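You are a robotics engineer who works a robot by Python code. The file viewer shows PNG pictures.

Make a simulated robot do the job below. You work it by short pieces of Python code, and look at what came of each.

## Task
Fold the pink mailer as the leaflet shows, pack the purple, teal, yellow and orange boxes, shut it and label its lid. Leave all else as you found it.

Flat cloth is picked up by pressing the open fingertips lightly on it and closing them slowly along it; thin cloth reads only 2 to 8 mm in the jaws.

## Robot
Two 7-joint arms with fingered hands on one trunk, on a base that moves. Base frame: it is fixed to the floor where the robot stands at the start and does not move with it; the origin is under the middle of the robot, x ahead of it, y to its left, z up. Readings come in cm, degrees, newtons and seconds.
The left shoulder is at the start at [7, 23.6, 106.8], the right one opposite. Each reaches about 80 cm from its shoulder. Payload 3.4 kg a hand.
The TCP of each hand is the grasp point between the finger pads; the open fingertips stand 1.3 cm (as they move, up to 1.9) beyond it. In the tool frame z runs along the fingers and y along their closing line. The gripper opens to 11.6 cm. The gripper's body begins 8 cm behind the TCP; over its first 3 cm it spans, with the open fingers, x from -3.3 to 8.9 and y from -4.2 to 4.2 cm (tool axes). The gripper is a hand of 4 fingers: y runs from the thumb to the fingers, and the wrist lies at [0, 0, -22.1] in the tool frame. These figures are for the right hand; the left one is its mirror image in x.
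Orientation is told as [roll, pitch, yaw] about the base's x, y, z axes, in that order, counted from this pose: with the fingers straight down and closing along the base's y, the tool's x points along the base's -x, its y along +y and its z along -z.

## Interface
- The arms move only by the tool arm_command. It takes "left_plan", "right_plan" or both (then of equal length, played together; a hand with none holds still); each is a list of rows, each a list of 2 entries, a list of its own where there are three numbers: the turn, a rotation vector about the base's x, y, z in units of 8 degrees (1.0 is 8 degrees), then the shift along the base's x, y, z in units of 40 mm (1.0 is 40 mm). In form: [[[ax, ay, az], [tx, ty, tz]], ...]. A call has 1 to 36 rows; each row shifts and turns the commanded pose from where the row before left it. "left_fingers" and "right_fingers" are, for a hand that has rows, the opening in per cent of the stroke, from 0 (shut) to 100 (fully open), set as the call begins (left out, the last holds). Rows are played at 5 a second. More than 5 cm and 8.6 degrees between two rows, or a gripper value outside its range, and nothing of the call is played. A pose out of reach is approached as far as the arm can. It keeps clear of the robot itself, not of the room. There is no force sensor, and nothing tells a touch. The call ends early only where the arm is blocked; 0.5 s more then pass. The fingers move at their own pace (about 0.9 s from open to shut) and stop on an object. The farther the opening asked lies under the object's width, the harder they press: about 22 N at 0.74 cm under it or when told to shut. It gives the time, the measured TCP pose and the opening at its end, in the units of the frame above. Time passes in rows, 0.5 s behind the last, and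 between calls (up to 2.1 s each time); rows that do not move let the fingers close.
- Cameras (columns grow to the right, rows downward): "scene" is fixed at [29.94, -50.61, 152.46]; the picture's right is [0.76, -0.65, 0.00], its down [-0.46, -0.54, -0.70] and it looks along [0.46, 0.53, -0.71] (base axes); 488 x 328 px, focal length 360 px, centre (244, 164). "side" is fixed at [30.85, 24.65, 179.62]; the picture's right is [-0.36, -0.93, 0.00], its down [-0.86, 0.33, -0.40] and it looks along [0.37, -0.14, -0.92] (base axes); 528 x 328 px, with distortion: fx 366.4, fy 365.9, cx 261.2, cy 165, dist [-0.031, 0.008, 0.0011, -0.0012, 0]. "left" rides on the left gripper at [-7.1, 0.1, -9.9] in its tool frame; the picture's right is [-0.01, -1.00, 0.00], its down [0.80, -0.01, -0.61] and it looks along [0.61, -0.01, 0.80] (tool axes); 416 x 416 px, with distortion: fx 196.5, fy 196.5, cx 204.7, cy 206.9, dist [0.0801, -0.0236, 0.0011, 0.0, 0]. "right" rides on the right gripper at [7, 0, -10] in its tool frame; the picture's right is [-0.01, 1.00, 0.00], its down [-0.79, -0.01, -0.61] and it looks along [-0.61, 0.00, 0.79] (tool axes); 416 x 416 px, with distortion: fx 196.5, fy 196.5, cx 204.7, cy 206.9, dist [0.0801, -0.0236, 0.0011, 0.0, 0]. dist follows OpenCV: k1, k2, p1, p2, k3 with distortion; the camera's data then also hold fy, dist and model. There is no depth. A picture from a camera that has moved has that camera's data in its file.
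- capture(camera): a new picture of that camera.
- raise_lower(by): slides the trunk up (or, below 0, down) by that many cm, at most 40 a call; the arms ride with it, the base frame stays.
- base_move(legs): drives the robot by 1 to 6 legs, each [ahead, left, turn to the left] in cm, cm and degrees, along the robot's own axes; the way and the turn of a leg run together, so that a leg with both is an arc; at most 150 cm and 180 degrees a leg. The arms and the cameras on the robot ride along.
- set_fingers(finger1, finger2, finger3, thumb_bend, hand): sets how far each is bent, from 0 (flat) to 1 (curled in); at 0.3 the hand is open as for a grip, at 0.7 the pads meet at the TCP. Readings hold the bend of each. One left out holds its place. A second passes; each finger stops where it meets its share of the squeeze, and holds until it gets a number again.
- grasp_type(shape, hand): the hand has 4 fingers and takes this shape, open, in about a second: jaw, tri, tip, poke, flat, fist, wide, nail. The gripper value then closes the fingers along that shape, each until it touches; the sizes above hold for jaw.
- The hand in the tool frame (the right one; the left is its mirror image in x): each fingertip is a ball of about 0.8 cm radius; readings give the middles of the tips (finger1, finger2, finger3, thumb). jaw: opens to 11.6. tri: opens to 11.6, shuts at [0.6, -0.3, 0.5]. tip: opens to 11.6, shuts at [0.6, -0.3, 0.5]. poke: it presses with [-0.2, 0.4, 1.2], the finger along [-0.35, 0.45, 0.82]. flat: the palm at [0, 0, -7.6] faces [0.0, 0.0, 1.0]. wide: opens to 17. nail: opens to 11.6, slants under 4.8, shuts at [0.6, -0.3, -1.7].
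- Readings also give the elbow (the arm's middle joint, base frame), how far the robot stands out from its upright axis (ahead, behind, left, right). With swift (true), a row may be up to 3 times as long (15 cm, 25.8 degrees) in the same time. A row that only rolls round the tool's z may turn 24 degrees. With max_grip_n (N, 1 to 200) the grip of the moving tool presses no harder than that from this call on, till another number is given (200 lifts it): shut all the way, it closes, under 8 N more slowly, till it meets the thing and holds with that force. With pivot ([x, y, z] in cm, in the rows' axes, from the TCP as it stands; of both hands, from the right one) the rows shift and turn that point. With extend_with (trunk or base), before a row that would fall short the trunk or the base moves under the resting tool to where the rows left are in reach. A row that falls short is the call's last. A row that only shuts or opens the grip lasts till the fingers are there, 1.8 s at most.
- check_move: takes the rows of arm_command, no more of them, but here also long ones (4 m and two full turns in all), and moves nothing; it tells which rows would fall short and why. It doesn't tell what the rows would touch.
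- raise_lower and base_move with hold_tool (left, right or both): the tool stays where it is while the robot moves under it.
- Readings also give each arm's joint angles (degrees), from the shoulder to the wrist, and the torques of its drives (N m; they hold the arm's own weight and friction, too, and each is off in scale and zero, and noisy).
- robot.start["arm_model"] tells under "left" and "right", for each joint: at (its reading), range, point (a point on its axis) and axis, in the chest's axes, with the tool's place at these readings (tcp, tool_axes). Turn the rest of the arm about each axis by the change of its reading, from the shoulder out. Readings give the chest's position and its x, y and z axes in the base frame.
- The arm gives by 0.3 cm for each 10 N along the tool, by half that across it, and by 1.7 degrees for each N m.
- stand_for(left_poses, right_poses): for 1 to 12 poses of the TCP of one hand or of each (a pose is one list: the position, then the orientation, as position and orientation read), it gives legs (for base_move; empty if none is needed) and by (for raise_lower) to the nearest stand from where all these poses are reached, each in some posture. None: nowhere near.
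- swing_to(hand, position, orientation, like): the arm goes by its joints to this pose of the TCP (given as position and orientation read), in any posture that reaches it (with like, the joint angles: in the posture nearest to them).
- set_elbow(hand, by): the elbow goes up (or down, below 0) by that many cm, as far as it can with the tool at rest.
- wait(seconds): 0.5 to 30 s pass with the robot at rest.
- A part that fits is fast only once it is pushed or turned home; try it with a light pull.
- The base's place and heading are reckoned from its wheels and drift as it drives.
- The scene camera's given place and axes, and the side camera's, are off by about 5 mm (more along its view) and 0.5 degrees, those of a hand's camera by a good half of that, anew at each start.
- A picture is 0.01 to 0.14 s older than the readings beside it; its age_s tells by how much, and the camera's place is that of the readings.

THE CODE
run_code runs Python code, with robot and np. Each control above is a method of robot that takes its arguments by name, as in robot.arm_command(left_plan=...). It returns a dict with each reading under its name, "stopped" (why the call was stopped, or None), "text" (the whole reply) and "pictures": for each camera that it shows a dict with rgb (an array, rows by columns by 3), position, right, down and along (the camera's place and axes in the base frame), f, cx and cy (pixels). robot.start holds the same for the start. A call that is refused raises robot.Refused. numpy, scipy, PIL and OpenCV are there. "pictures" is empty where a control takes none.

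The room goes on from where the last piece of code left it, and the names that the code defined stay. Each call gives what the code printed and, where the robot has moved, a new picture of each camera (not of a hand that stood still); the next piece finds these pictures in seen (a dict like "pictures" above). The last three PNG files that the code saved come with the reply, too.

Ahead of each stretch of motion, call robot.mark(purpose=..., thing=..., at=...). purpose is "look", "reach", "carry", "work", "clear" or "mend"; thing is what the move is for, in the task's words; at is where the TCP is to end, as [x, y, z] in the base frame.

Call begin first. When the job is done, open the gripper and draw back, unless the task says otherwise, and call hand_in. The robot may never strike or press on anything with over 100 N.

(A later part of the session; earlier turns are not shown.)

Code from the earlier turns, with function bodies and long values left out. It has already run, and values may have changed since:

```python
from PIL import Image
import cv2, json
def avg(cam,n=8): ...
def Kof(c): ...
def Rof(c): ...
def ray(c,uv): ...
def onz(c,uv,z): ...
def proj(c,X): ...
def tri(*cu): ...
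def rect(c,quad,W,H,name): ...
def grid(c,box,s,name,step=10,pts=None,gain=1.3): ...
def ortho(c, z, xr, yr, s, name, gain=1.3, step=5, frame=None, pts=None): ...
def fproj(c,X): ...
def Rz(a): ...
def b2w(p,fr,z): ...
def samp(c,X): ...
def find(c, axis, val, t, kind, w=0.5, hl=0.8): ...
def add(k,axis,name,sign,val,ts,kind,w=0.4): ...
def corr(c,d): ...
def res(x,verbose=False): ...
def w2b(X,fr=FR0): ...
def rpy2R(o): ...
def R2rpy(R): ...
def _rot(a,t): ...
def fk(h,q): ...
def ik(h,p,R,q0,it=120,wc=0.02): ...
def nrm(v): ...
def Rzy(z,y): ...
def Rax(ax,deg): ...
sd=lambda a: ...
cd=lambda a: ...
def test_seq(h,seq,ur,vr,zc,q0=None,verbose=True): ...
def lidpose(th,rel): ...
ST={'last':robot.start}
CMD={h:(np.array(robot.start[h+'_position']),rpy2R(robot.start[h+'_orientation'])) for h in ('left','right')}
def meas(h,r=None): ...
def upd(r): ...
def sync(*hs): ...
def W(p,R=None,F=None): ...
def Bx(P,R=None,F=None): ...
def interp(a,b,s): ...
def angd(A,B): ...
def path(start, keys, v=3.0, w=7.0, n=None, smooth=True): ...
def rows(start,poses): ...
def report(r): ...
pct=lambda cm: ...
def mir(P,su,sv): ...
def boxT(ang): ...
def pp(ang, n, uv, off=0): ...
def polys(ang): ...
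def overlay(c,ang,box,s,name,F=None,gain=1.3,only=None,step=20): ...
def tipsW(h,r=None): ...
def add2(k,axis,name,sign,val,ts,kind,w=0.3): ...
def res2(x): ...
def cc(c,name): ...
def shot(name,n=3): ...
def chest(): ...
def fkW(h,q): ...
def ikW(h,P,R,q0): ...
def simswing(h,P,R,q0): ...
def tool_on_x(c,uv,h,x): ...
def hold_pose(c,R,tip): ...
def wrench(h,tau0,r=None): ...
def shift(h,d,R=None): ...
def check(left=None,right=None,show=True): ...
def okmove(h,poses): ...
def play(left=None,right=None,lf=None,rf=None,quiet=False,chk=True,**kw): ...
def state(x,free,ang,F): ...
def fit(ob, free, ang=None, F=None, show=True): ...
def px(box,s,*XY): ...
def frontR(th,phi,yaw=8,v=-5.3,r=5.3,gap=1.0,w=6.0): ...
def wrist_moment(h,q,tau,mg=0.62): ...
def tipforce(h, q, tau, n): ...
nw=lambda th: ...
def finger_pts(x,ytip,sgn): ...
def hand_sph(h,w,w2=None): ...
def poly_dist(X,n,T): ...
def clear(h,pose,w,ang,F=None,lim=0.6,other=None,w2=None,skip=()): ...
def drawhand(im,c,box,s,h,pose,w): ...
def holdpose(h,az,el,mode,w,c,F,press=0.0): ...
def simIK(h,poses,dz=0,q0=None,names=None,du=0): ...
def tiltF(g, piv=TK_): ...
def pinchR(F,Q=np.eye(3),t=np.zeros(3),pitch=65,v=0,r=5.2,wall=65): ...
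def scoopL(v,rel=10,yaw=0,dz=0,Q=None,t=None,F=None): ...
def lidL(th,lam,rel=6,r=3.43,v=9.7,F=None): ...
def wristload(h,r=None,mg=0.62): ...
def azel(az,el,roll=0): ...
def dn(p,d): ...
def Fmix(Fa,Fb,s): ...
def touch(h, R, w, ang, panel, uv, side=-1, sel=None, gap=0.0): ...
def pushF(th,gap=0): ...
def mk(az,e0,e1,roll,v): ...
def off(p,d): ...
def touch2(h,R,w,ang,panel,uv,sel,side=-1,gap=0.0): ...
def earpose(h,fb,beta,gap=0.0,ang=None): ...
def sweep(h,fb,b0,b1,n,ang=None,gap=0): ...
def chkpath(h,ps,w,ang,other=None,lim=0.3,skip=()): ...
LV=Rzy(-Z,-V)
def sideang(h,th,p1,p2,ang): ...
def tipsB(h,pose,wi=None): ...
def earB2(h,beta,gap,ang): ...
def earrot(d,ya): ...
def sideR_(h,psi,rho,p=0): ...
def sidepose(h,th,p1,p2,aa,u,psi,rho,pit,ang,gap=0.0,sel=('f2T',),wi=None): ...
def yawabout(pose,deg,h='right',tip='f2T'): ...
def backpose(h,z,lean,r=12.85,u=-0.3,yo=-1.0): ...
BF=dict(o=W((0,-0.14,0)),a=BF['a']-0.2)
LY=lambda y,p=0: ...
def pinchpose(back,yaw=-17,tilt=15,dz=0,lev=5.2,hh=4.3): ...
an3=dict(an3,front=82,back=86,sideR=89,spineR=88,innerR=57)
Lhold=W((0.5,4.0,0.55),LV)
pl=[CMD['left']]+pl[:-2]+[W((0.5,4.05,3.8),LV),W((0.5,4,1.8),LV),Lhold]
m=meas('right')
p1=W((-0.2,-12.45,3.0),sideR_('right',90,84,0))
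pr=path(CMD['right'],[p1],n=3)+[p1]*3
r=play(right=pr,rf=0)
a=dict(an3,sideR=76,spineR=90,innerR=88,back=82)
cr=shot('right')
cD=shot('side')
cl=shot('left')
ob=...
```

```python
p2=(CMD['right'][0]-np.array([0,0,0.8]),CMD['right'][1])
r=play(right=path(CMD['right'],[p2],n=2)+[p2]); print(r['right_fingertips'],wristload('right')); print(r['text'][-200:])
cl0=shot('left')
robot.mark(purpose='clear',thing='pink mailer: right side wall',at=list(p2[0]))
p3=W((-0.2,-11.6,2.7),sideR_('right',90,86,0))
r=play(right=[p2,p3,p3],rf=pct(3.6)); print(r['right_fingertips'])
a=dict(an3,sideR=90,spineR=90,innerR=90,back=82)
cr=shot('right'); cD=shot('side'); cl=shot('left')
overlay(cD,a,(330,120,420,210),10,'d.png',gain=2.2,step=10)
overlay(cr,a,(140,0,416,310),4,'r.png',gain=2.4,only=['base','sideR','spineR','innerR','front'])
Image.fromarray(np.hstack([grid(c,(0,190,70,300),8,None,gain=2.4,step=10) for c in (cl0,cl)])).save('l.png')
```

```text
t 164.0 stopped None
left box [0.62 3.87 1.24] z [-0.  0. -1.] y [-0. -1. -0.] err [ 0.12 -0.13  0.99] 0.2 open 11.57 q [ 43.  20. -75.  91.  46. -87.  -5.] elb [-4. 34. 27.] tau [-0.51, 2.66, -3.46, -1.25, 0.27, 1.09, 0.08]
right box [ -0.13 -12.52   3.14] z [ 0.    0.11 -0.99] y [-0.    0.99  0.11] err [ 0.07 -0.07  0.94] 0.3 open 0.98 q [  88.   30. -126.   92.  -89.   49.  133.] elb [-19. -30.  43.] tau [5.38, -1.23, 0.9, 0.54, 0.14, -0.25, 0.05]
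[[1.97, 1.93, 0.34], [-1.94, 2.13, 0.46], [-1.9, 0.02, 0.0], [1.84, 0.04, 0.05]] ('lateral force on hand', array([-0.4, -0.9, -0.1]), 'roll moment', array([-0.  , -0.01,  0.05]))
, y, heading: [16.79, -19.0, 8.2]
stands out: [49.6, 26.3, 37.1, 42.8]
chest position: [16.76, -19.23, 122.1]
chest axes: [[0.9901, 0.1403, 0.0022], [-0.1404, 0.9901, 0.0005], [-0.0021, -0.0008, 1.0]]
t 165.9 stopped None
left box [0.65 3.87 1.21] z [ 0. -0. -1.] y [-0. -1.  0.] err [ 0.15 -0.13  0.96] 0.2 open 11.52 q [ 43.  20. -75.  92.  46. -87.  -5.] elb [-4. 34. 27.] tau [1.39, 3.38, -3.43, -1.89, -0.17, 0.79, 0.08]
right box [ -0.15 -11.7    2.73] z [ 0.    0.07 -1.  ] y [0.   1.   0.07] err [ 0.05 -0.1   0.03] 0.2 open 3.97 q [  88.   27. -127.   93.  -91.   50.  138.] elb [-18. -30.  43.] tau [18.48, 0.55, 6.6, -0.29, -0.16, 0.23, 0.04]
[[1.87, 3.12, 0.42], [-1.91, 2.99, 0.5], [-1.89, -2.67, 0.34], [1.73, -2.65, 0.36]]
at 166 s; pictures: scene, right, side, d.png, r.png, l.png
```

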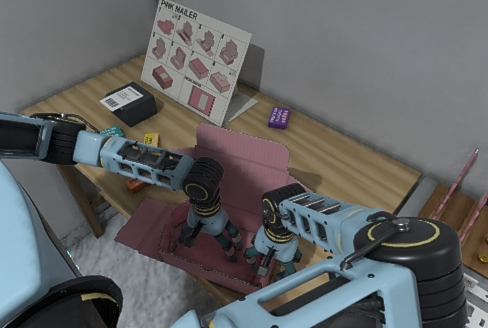

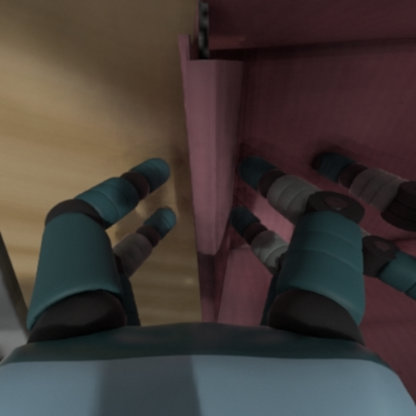

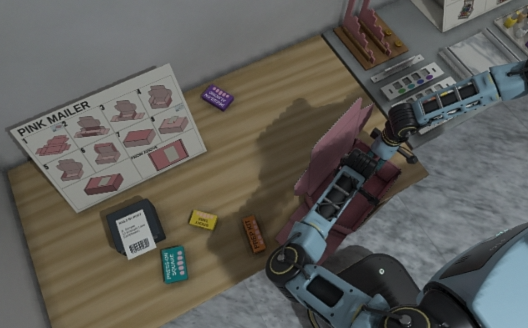

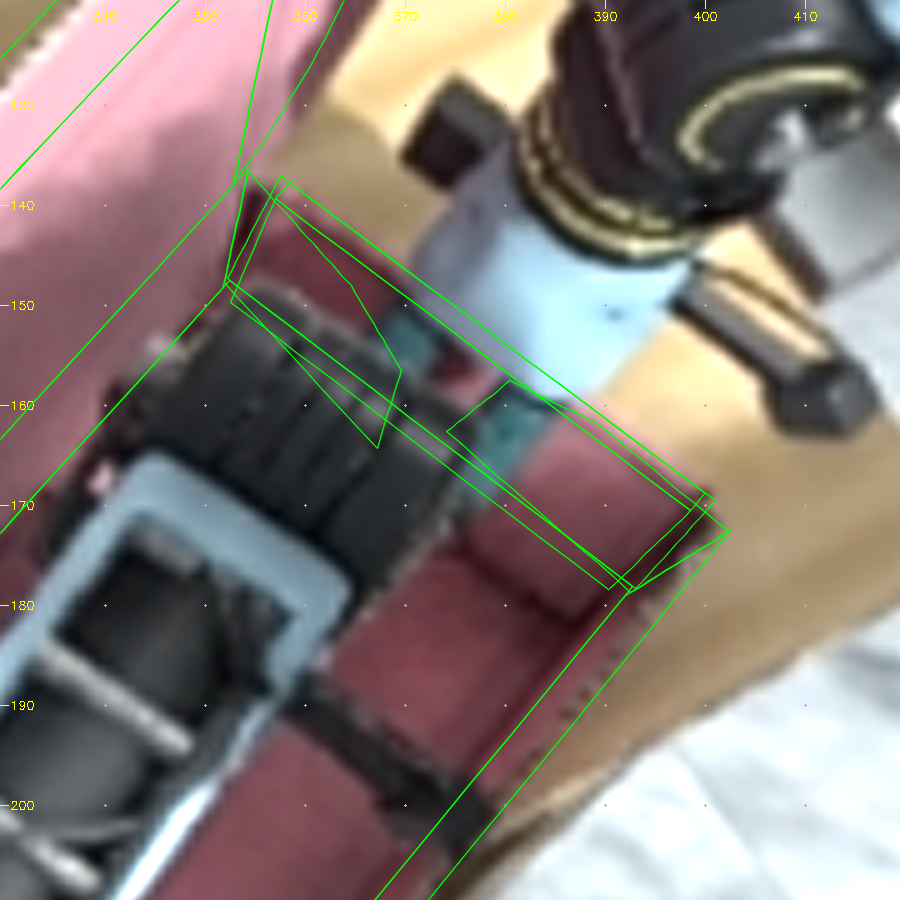

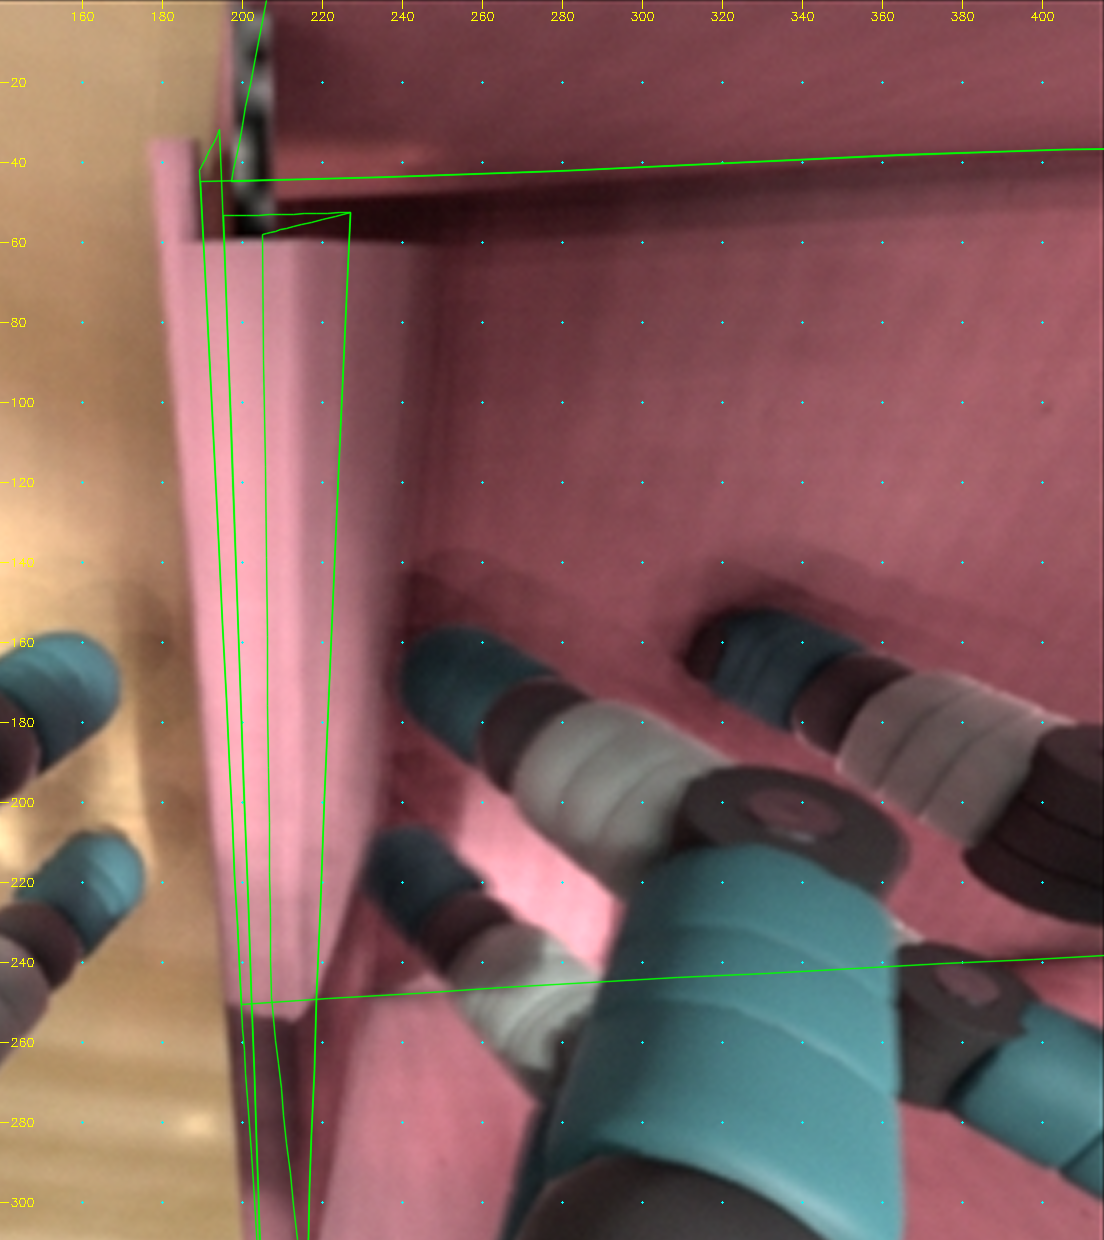

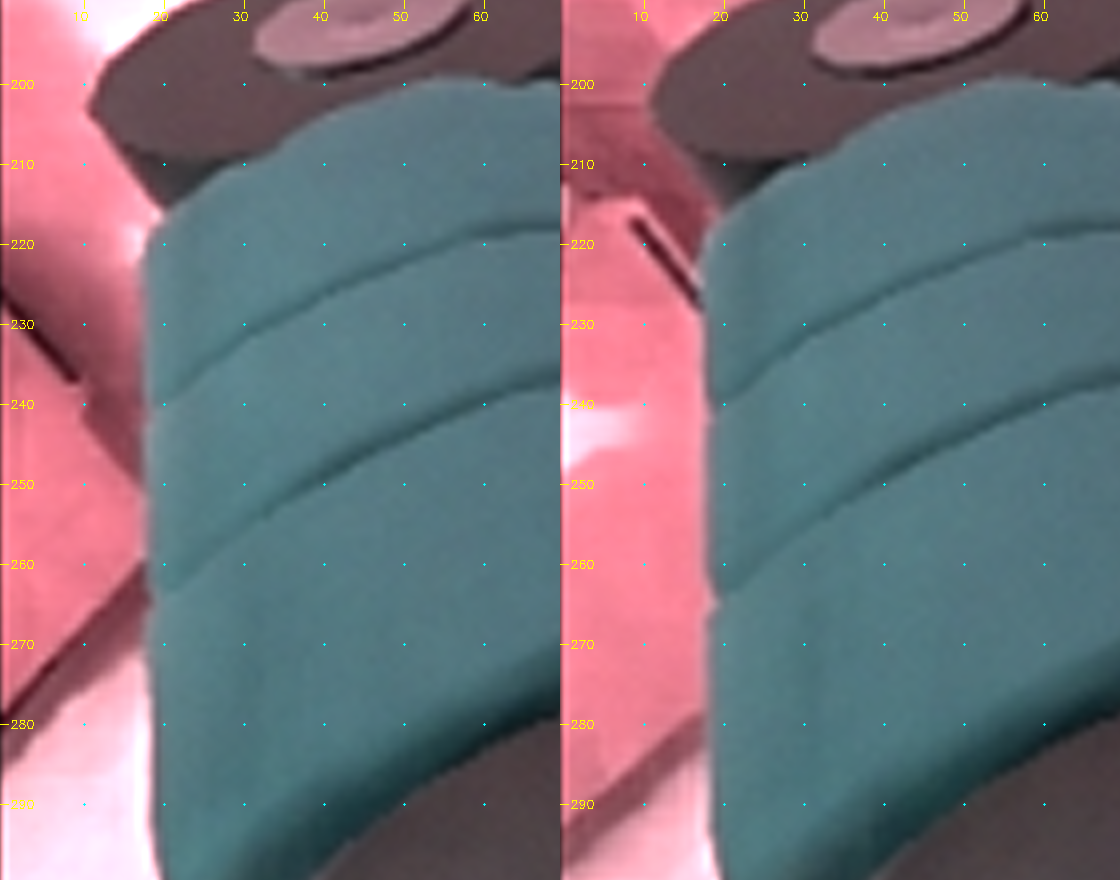

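```python
def onB(c,px,z):
    d=ray(c,np.array(px,float).reshape(-1,2)); o=c['position']; t=(BF['o'][2]+z-o[2])/d[:,2]; return Bx(o+d*t[:,None])
for z in (0.1,0.35,0.6): print(z,'pinched',onB(cl0,[(0,225.5),(9,237.5),(17,249.5)],z).round(2).tolist(),'free',onB(cl,[(8.3,216.3),(17,228)],z).round(2).tolist())
grid(cl,(320,30,416,160),8,'l.png',gain=1.6,step=10)
Image.fromarray(np.hstack([grid(c,(0,205,30,265),18,None,gain=2.6,step=10) for c in (cl0,cl)])).save('l2.png')
```

```text
0.1 pinched [[4.18, -11.05, 0.1], [5.41, -11.13, 0.1], [6.78, -11.29, 0.1]] free [[3.34, -10.04, 0.1], [4.45, -10.07, 0.1]]
0.35 pinched [[3.95, -10.72, 0.35], [5.15, -10.8, 0.35], [6.49, -10.96, 0.35]] free [[3.13, -9.73, 0.35], [4.22, -9.76, 0.35]]
0.6 pinched [[3.72, -10.4, 0.6], [4.89, -10.47, 0.6], [6.2, -10.62, 0.6]] free [[2.92, -9.43, 0.6], [3.98, -9.46, 0.6]]
at 166 s; pictures: l.png, l2.png
```

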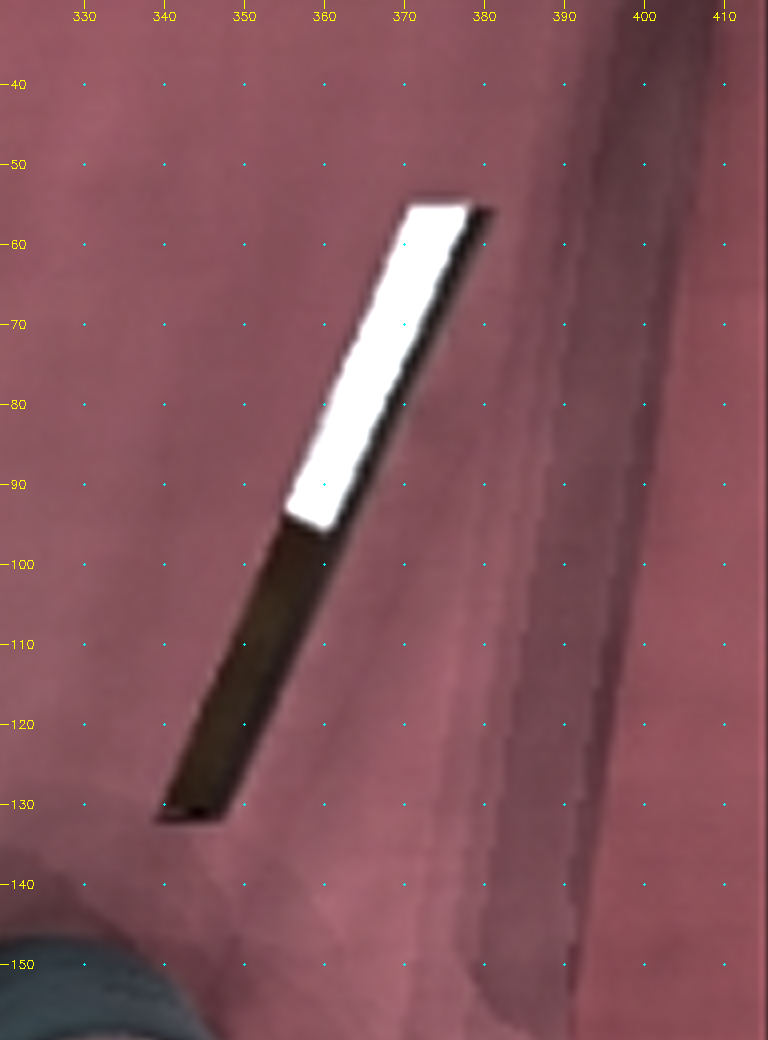

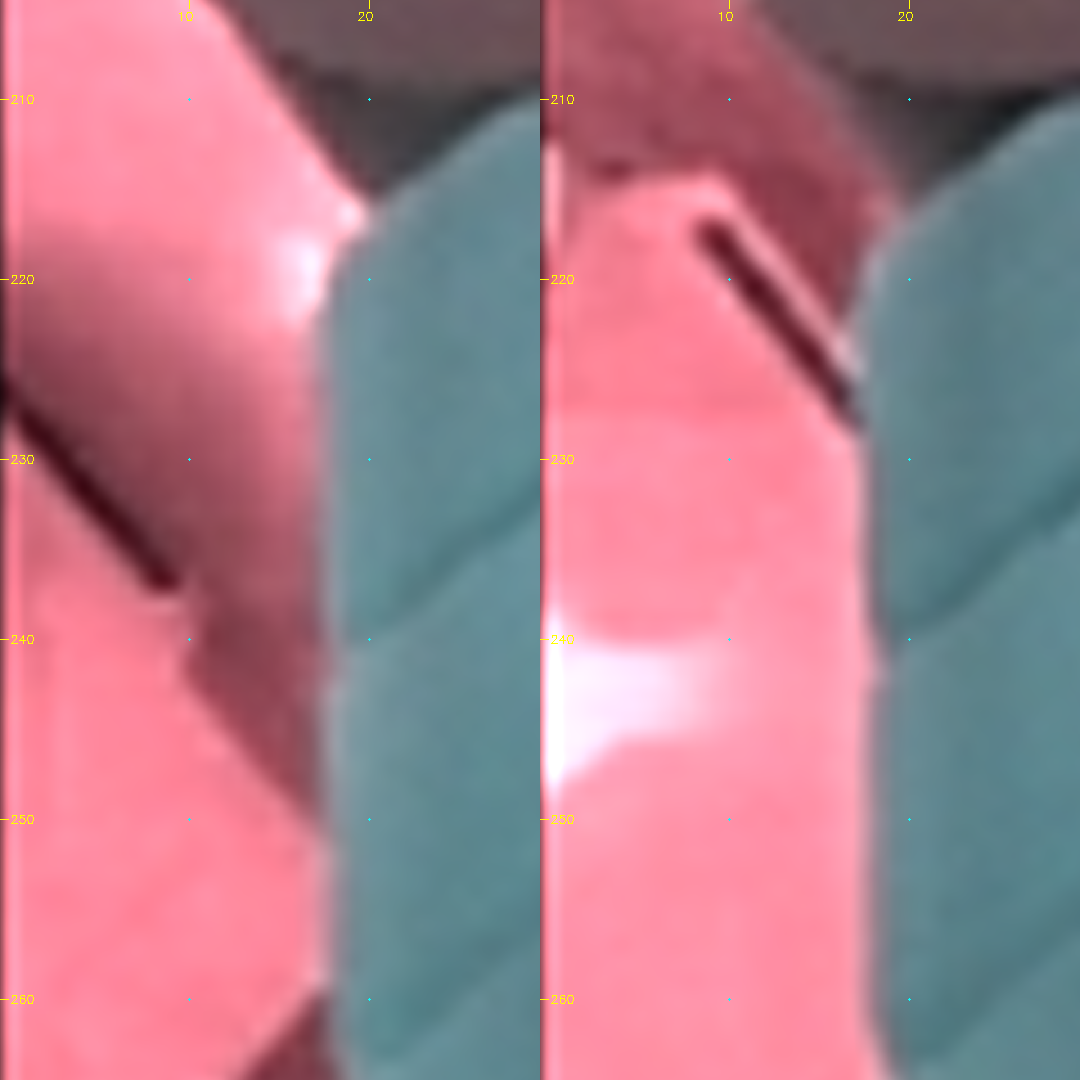

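```python
print('slot',onB(cl,[(371,55),(381.5,55.3),(339,132.3),(347.5,132)],0.1).round(2).tolist())
an4=dict(an3,sideR=90,spineR=85,innerR=95,back=82,front=82,earFR=90,earBR=90)
Rp=W((-0.2,-11.75,3.2),sideR_('right',90,81,0))
def presspose(h,el,ztop,u=-0.2,r=11.55):   # h: the hand that presses the far wall's spine
    s=-1 if h=='left' else 1; R=azel(90*s,el,90*s); x=-1.9 if h=='left' else 1.9
    return W(np.array([u,s*r,ztop+0.8])-R@np.array([x,0,0.5]),R)
for el in(30,35,40,45):
    p=presspose('left',el,7.3); S,N=hand_sph('left',10); X=Bx(p[0]+S[:,:3]@p[1].T)
    print(el,Bx(p[0]),{n:X[N==n+'T'][0].round(1).tolist() for n in('f1','f2')},clear('left',p,10,an4,lim=1.5,other=(Rp,1.0)))
Pq=presspose('left',36,7.3); Pq_pre=presspose('left',36,8.6,r=10.5)
k1=W((0.3,3.5,8),Bx(*interp(CMD['left'],Pq,0.1))[1]); k2=W((0,0.5,10.5),Bx(*interp(CMD['left'],Pq,0.85))[1]); k3=W((-0.2,-3.5,9.6),Bx(*Pq)[1])
pl=path(CMD['left'],[k1,k2,k3,Pq_pre],v=3)
for i,p in enumerate(pl): print(i,Bx(p[0]),clear('left',p,10,an4,lim=1.0,other=(Rp,1.0)))
print(check(pl+[Pq],[Rp]*(len(pl)+1)))
q=simIK('left',[k1,k2,k3,Pq],0)
```

```text
slot [[-5.85, 10.65, 0.1], [-5.83, 11.1, 0.1], [-2.64, 10.72, 0.1], [-2.65, 11.15, 0.1]]
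30 [ -0.2  -10.17   6.7 ] {'f1': [5.6, -11.6, 8.1], 'f2': [5.6, -9.7, 4.8]} {'front': ('f3n', 1.4), 'earFR': ('thT', 0.3), 'earBR': ('f1T', 0.2), 'sideR': ('f1T', 0.3), 'spineR': ('f1T', 0.2), 'innerR': ('f1T', 0.2), 'hand': ('f1d', 'f2p', 1.9)}
35 [ -0.2  -10.05   6.83] {'f1': [5.6, -11.6, 8.1], 'f2': [5.6, -9.4, 5.0]} {'front': ('f3n', 1.4), 'earFR': ('thT', 0.3), 'earBR': ('f1T', 0.2), 'sideR': ('f1T', 0.3), 'spineR': ('f1T', 0.2), 'innerR': ('f1T', 0.2), 'hand': ('thd', 'f1p', 1.8)}
40 [-0.2  -9.95  6.97] {'f1': [5.6, -11.5, 8.1], 'f2': [5.6, -9.1, 5.2]} {'front': ('f3n', 1.4), 'earFR': ('thT', 0.3), 'earBR': ('f1T', 0.2), 'sideR': ('thT', 0.3), 'spineR': ('f1T', 0.2), 'innerR': ('f1T', 0.2), 'hand': ('thd', 'f1p', 1.8)}
45 [-0.2  -9.85  7.11] {'f1': [5.6, -11.5, 8.1], 'f2': [5.6, -8.9, 5.4]} {'front': ('f3n', 1.4), 'earFR': ('thT', 0.3), 'earBR': ('f1T', 0.2), 'sideR': ('f1T', 0.3), 'spineR': ('f1T', 0.2), 'innerR': ('f1T', 0.2), 'hand': ('cam', 'neck', 1.2)}
0 [0.42 3.82 3.94] {}
1 [0.35 3.63 7.05] {}
2 [0.27 3.43 8.17] {}
3 [0.22 3.24 8.63] {}
4 [0.17 3.07 9.02] {}
5 [0.15 2.9  9.37] {}
6 [0.13 2.73 9.66] {}
7 [0.12 2.54 9.9 ] {}
8 [ 0.11  2.32 10.1 ] {}
9 [ 0.1   2.06 10.26] {}
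10 [ 0.09  1.75 10.37] {}
11 [ 0.07  1.38 10.45] {}
12 [ 0.04  0.93 10.49] {}
13 [-0.01  0.38 10.49] {}
14 [-0.1  -1.14 10.17] {}
15 [-0.2  -3.35  9.64] {}
16 [-0.23 -5.88  9.  ] {}
17 [-0.2  -8.98  8.16] {'hand': ('thd', 'f1p', 2.0)}
every row is in reach
True
left 0 err 0.0 0.0 q [ 66.  27. -92. 101.  70. -77.  12.] elb [-14.  34.  35.] wr [-4.  6. 30.]
left 1 err 0.0 0.0 q [ 33.  45. -64. 112.  70. -44.  53.] elb [-25.  41.  29.] wr [-7. 17. 26.]
left 2 err 0.0 0.0 q [ 25.  37. -60. 109.  58. -37.  68.] elb [-26.  38.  25.] wr [-9. 14. 23.]
left 3 err 0.0 0.0 q [ 27.  23. -63.  94.  53. -36.  67.] elb [-24.  32.  23.] wr [-6.  7. 20.]
at 166 s; pictures: scene, side
```

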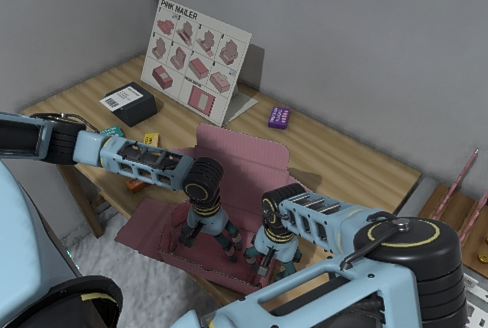

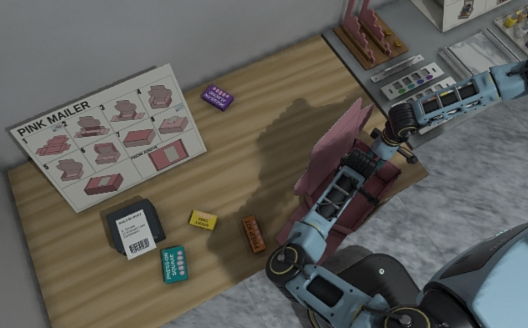

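```python
robot.mark(purpose='work',thing='pink mailer: right inner wall into its slots',at=list(Rp[0]))
Rp=W((-0.2,-11.85,2.9),sideR_('right',90,81,0))
r=play(right=[Rp]*4,rf=0); print(r['right_fingertips'],wristload('right'))
Rp2=(Rp[0]-np.array([0,0,0.3]),Rp[1])
robot.mark(purpose='reach',thing='pink mailer: top of the right wall',at=list(Pq_pre[0]))
r=play(left=pl,right=[Rp2],lf=pct(10),max_grip_n=10); print(r['right_fingertips'],r['left_fingertips'],wristload('right'))
cr=shot('right'); cD=shot('side'); cl=shot('left')
overlay(cr,an4,(140,0,416,310),4,'r.png',gain=2.4,only=['base','sideR','spineR','innerR','front'])
overlay(cl,an4,(0,0,416,330),3,'l.png',gain=2.0,only=['base','sideR','spineR','innerR','front','back'])
```

```text
t 168.3 stopped None
left box [0.65 3.83 1.21] z [ 0.  0. -1.] y [-0. -1.  0.] err [ 0.15 -0.17  0.96] 0.1 open 11.56 q [ 43.  21. -75.  92.  46. -87.  -5.] elb [-4. 34. 27.] tau [1.08, 1.73, -3.1, -2.03, -0.39, 1.45, 0.1]
right box [ -0.17 -12.13   2.65] z [-0.    0.15 -0.99] y [0.01 0.99 0.15] err [ 0.03 -0.28 -0.25] 0.6 open 0.89 q [  86.   30. -125.   92.  -87.   48.  131.] elb [-19. -31.  43.] tau [17.13, -2.89, 10.57, 1.85, 0.84, -0.53, 0.03]
[[1.87, 1.59, 0.21], [-1.92, 1.61, 0.22], [-1.91, -0.3, 0.26], [1.83, -0.37, 0.32]] ('lateral force on hand', array([ 1.4, -4.8, -0.7]), 'roll moment', array([-0.  , -0.  ,  0.03]))
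t 172.8 stopped None
left box [-0.37 -8.99  7.84] z [ 0.01 -0.81 -0.59] y [1.   0.   0.01] err [-0.17 -0.01 -0.32] 0.5 open 10.1 q [ 12.  17. -45. 100.  48. -48.  56.] elb [-14.  36.  20.] tau [6.75, -3.61, 1.76, 5.81, 0.46, 0.74, 0.08]
right box [ -0.01 -12.02   2.6 ] z [-0.    0.16 -0.99] y [0.01 0.99 0.16] err [ 0.19 -0.17 -0.  ] 0.4 open 0.82 q [  87.   31. -125.   93.  -87.   48.  131.] elb [-19. -31.  43.] tau [14.45, -0.87, 5.62, 0.51, 0.14, 0.08, 0.02]
[[1.91, 1.86, 0.35], [-1.92, 1.82, 0.28], [-1.88, -0.32, 0.14], [1.81, -0.34, 0.38]] [[-1.84, 5.77, 0.47], [1.86, 5.81, 0.51], [1.86, -5.8, 0.47], [-1.9, -5.82, 0.53]] ('lateral force on hand', array([0.8, 0.1, 0. ]), 'roll moment', array([-0.  , -0.  ,  0.02]))
at 173 s; pictures: scene, right, left, side, r.png, l.png
```

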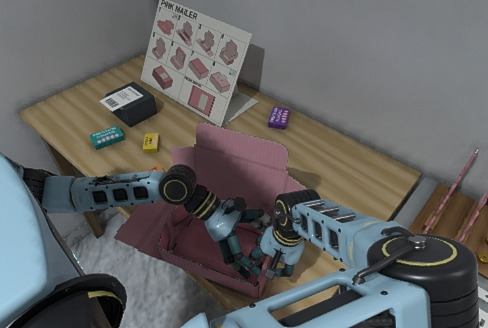

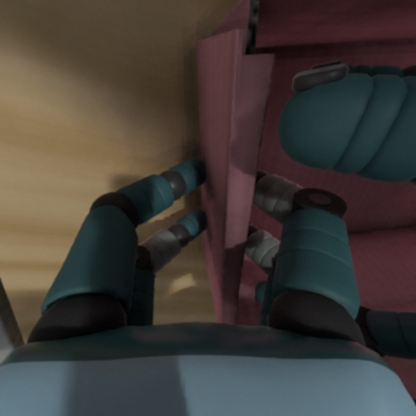

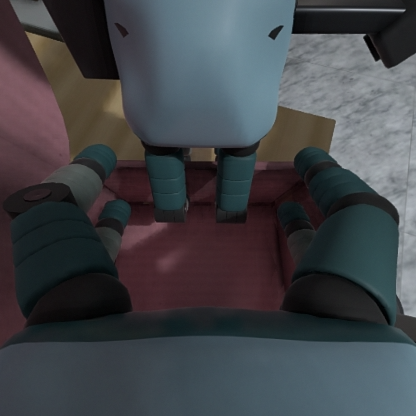

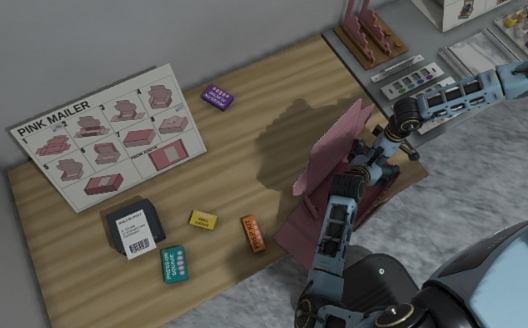

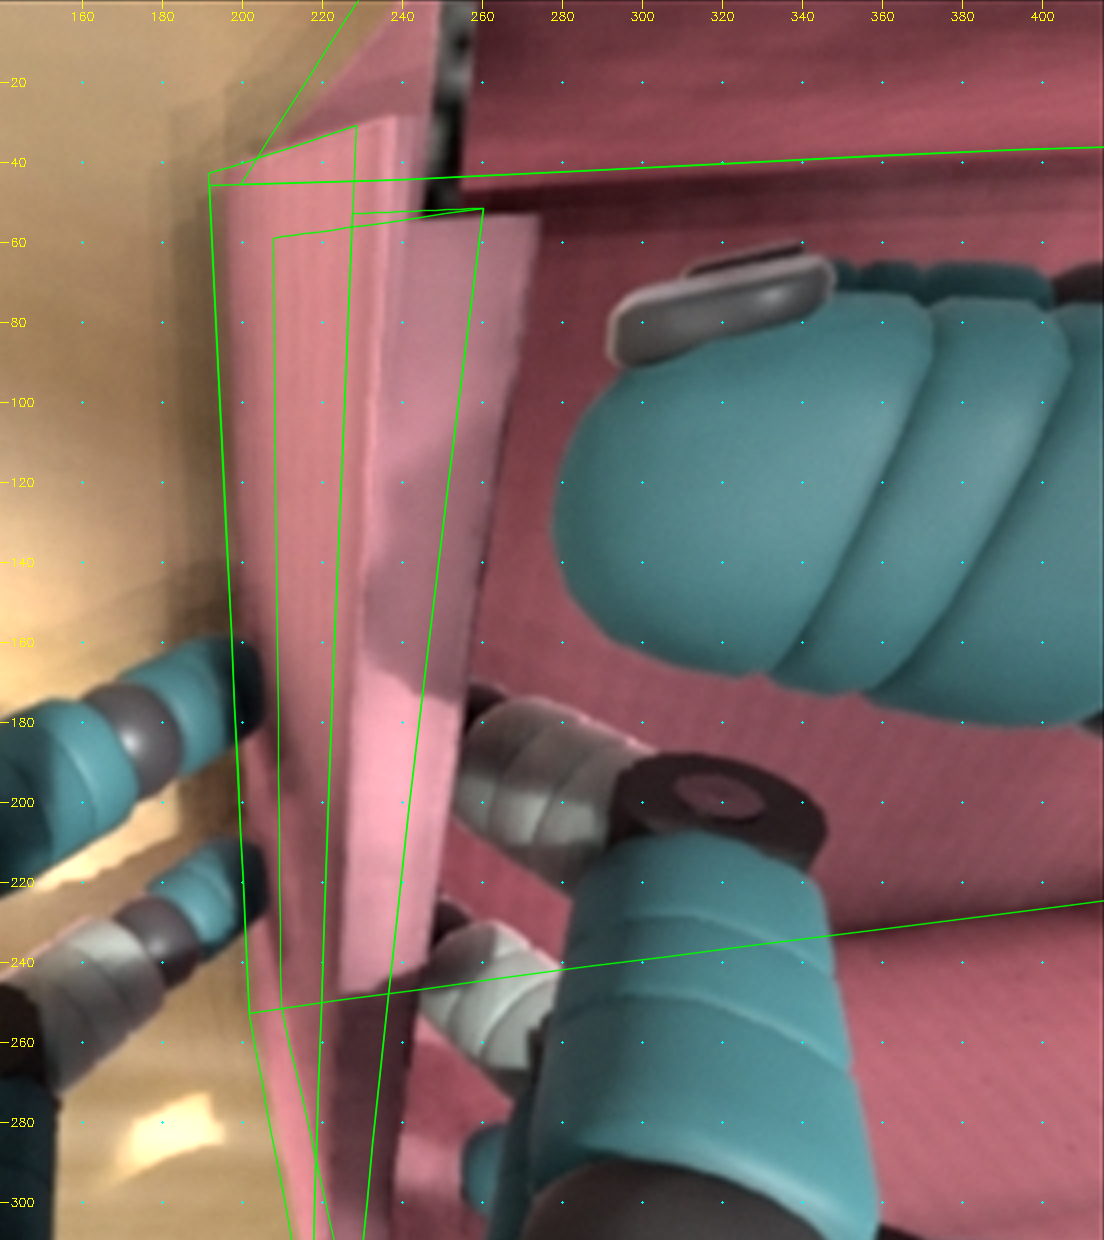

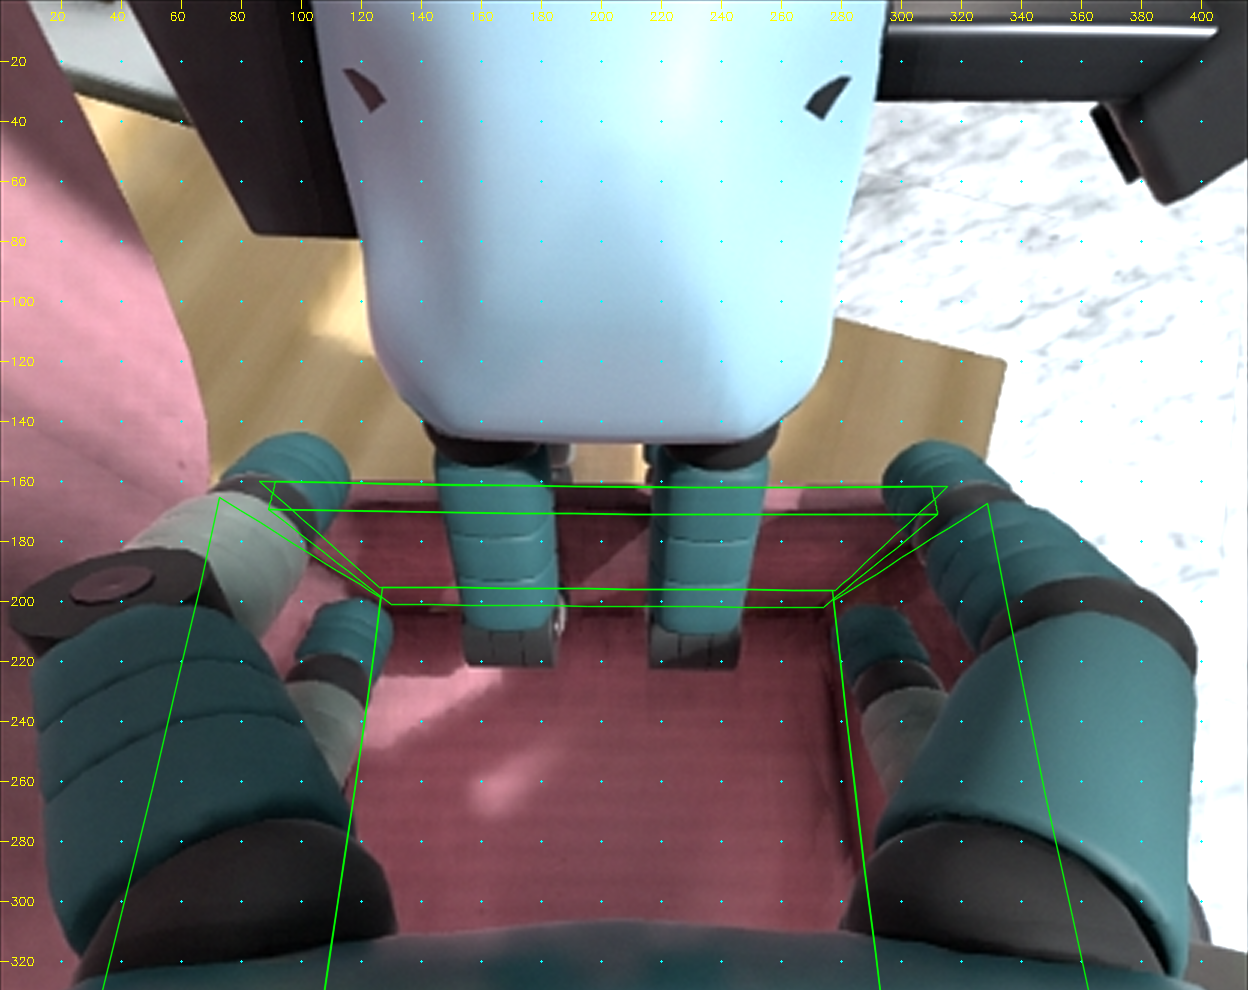

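```python
ob=[(cr,'sideR',(-7.8,-11.92),(196,42)),(cr,'sideR',((-7.8,-18.87),(7.8,-18.87)),[(241,32),(231,160),(226,245)]),(cr,'spineR',((-7.45,-19.6),(7.45,-19.6)),[(271,55),(255,160),(245,240)]),
    (cr,'base',((-7.7,-11),(-7.7,11)),[(260,47),(400,37)]),(cr,'sideR',((-7.8,-11.92),(7.8,-11.92)),[(198,100),(200,150)]),
    (cl,'spineR',((-7.45,-19.6),(7.45,-19.6)),[(130,166.5),(280,168)]),(cl,'sideR',((-7.8,-18.87),(7.8,-18.87)),[(130,162.5),(280,163.5)])]
a5,F5=fit(ob,['du','dv','yaw','sideR','spineR'],ang=an4)
c2=Bx(W(pp(a5,'spineR',(0,-19.6)),F=F5)); c1=Bx(W(pp(a5,'spineR',(0,-18.87)),F=F5)); print(c1,c2)
rr=-c2[1]+0.12
P1=presspose('left',36,8.15,u=-0.05,r=rr); P2=presspose('left',36,6.75,u=-0.05,r=rr)
print(clear('left',P2,10,an4,lim=1.0,other=(meas('right'),1.0)))
robot.mark(purpose='work',thing='pink mailer: press the right wall top down',at=list(P2[0]))
r=play(left=[P1]+path(P1,[P2],n=3)+[P2],max_grip_n=200); print(r['right_fingertips'],r['left_fingertips'],wristload('left',mg=0.85))
cl0=cl; cr0=cr; cr=shot('right'); cl=shot('left')
Image.fromarray(np.vstack([grid(c,(70,140,340,230),5,None,gain=3.2,step=20) for c in (cl0,cl)])).save('l.png')
Image.fromarray(np.hstack([grid(c,(180,0,320,310),4,None,gain=2.4,step=20) for c in (cr0,cr)])).save('r.png')
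```

```text
{'du': (0.04, 0.06), 'dv': (0.17, 0.04), 'yaw': (-0.3, 0.26), 'sideR': (90.49, 0.33), 'spineR': (45.45, 4.69)} res [ 0.1  0.4  0.1  0.3 -0.5  0.  -0.4 -2.   2.  -0.3  0.1 -0.2  0.4  0.6  0.9  1.6]
[ -0.02 -11.69   6.95] [ -0.02 -11.16   7.46]
{'earFR': ('thT', -0.2), 'earBR': ('f1T', -0.2), 'sideR': ('f1n', -0.0), 'spineR': ('f1T', -0.4), 'innerR': ('thT', -0.4), 'hand': ('f1d', 'f2p', 1.8)}
t 174.0 stopped None
left box [-0.01 -9.93  6.55] z [ 0.01 -0.82 -0.58] y [1.   0.   0.01] err [ 0.04 -0.16  0.24] 0.8 open 10.07 q [ 13.  15. -46.  95.  49. -46.  53.] elb [-14.  35.  20.] tau [3.78, 1.83, -0.05, 1.54, -0.58, -1.39, 0.09]
right box [ -0.03 -12.02   2.59] z [-0.    0.15 -0.99] y [0.01 0.99 0.15] err [ 0.17 -0.17 -0.01] 0.6 open 0.81 q [  86.   31. -125.   92.  -87.   48.  131.] elb [-19. -31.  43.] tau [13.78, -1.0, 5.76, 0.64, 0.28, 0.16, -0.03]
[[1.91, 1.86, 0.35], [-1.92, 1.82, 0.28], [-1.88, -0.32, 0.14], [1.81, -0.34, 0.38]] [[-1.84, 5.77, 0.47], [1.86, 5.81, 0.51], [1.86, -5.8, 0.47], [-1.87, -5.97, 0.51]] ('lateral force on hand', array([ 0.5, -6. ,  8.5]), 'roll moment', array([ 0.  , -0.07, -0.05]))
at 174 s; pictures: scene, left, side, l.png, r.png
```

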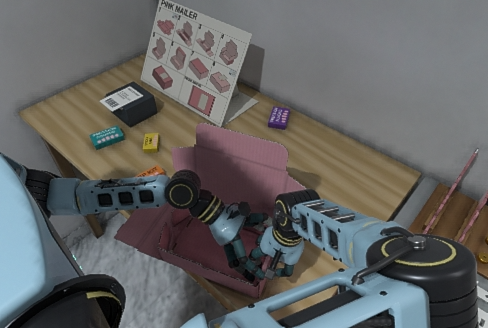

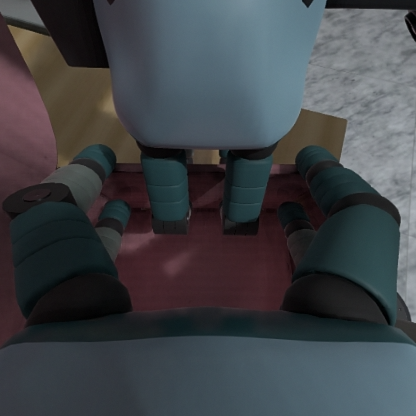

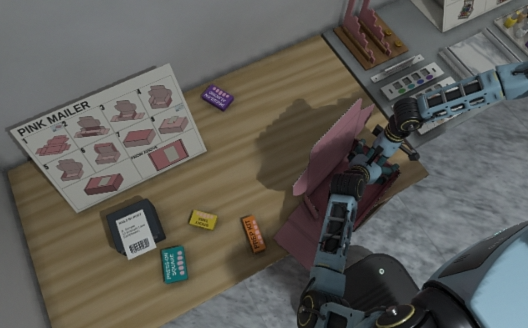

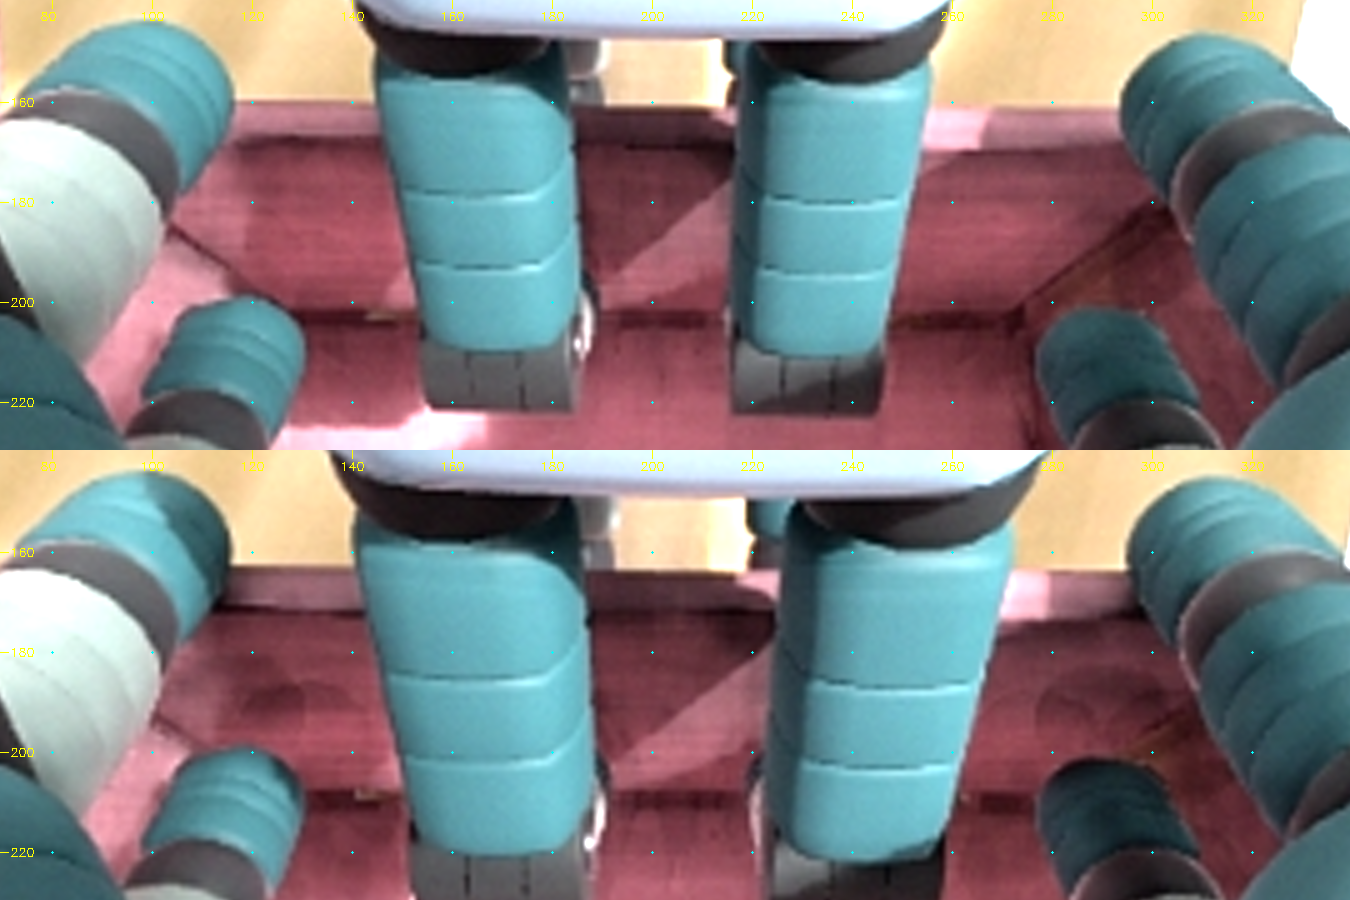

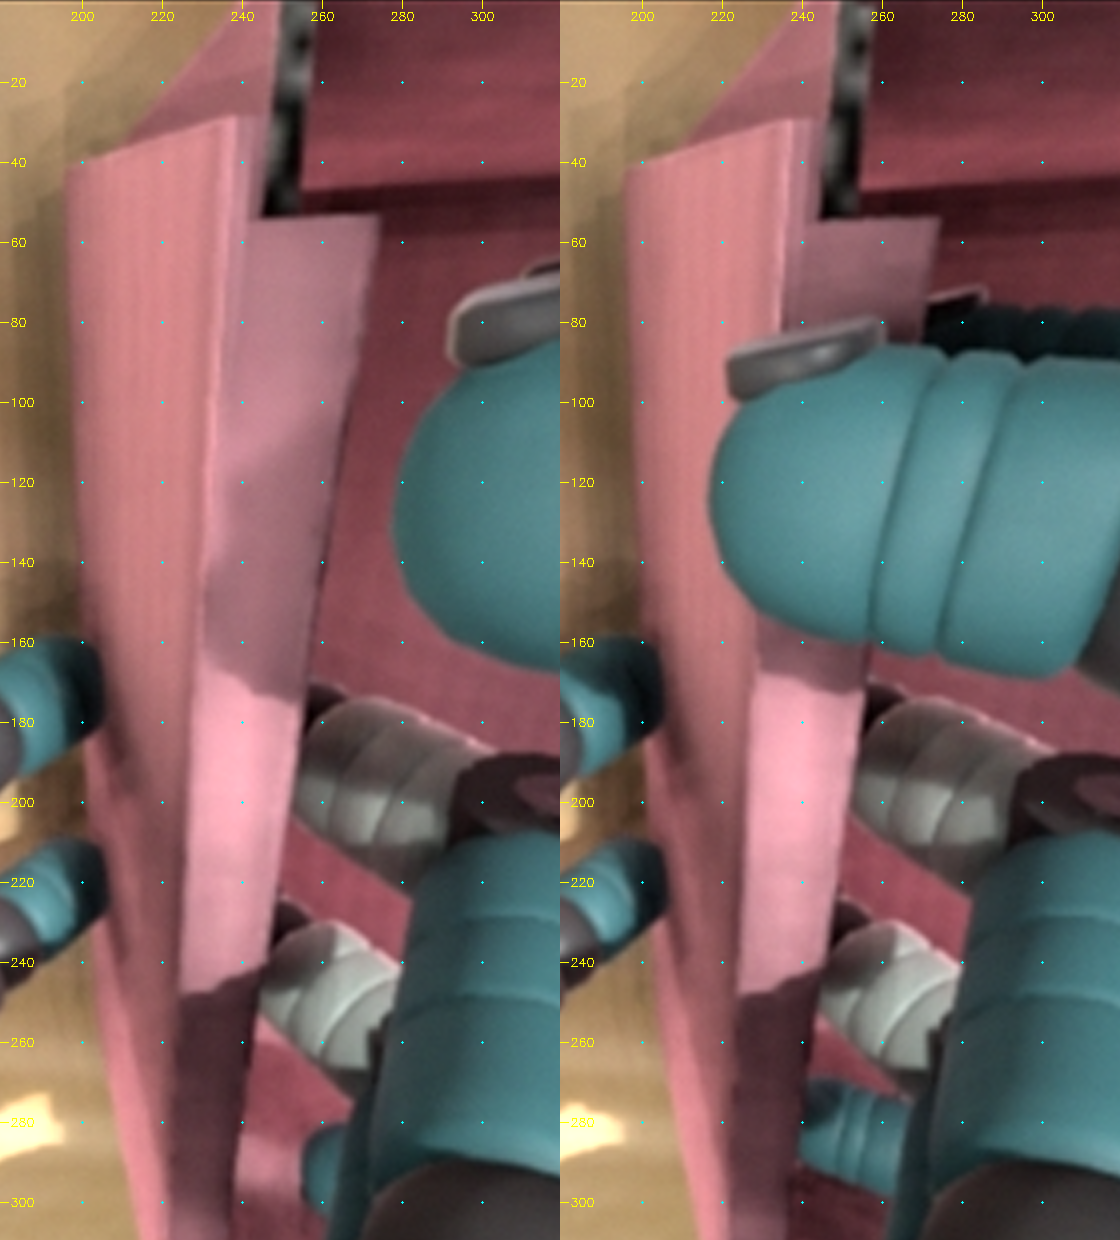

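```python
cl=shot('left',8)
def zoom(c,box,s,gain):
    x0,y0,x1,y1=box; im=c['rgb'][y0:y1,x0:x1].astype(float)*gain
    return cv2.resize(np.clip(im,0,255).astype(np.uint8),None,fx=s,fy=s,interpolation=cv2.INTER_CUBIC)
Image.fromarray(np.vstack([np.hstack([grid(c,b,16,None,gain=3.6,step=5) for b in ((122,194,160,220),(186,194,206,220),(244,194,282,220))]) for c in (cl0,cl)])).save('l.png')
for c,nm in((cl0,'before'),(cl,'now')):
    for q in [(2.65,-10.9,0.1),(5.85,-10.9,0.1),(5.85,-11.35,0.1),(-5.85,-10.9,0.1),(-2.65,-10.9,0.1),(7.2,-11.1,0.1)]: print(nm,q,fproj(c,W(q,F=F5)).round(1))
```

```text
before (2.65, -10.9, 0.1) [[175.9 206.3]]
before (5.85, -10.9, 0.1) [[144.  205.9]]
before (5.85, -11.35, 0.1) [[144.4 201.6]]
before (-5.85, -10.9, 0.1) [[260.1 207.3]]
before (-2.65, -10.9, 0.1) [[228.2 206.9]]
before (7.2, -11.1, 0.1) [[130.6 203.8]]
now (2.65, -10.9, 0.1) [[177.4 211.8]]
now (5.85, -10.9, 0.1) [[142.8 211.5]]
now (5.85, -11.35, 0.1) [[143.3 206.8]]
now (-5.85, -10.9, 0.1) [[268.8 212.9]]
now (-2.65, -10.9, 0.1) [[234.1 212.4]]
now (7.2, -11.1, 0.1) [[128.3 209.3]]
at 174 s; pictures: l.png
```

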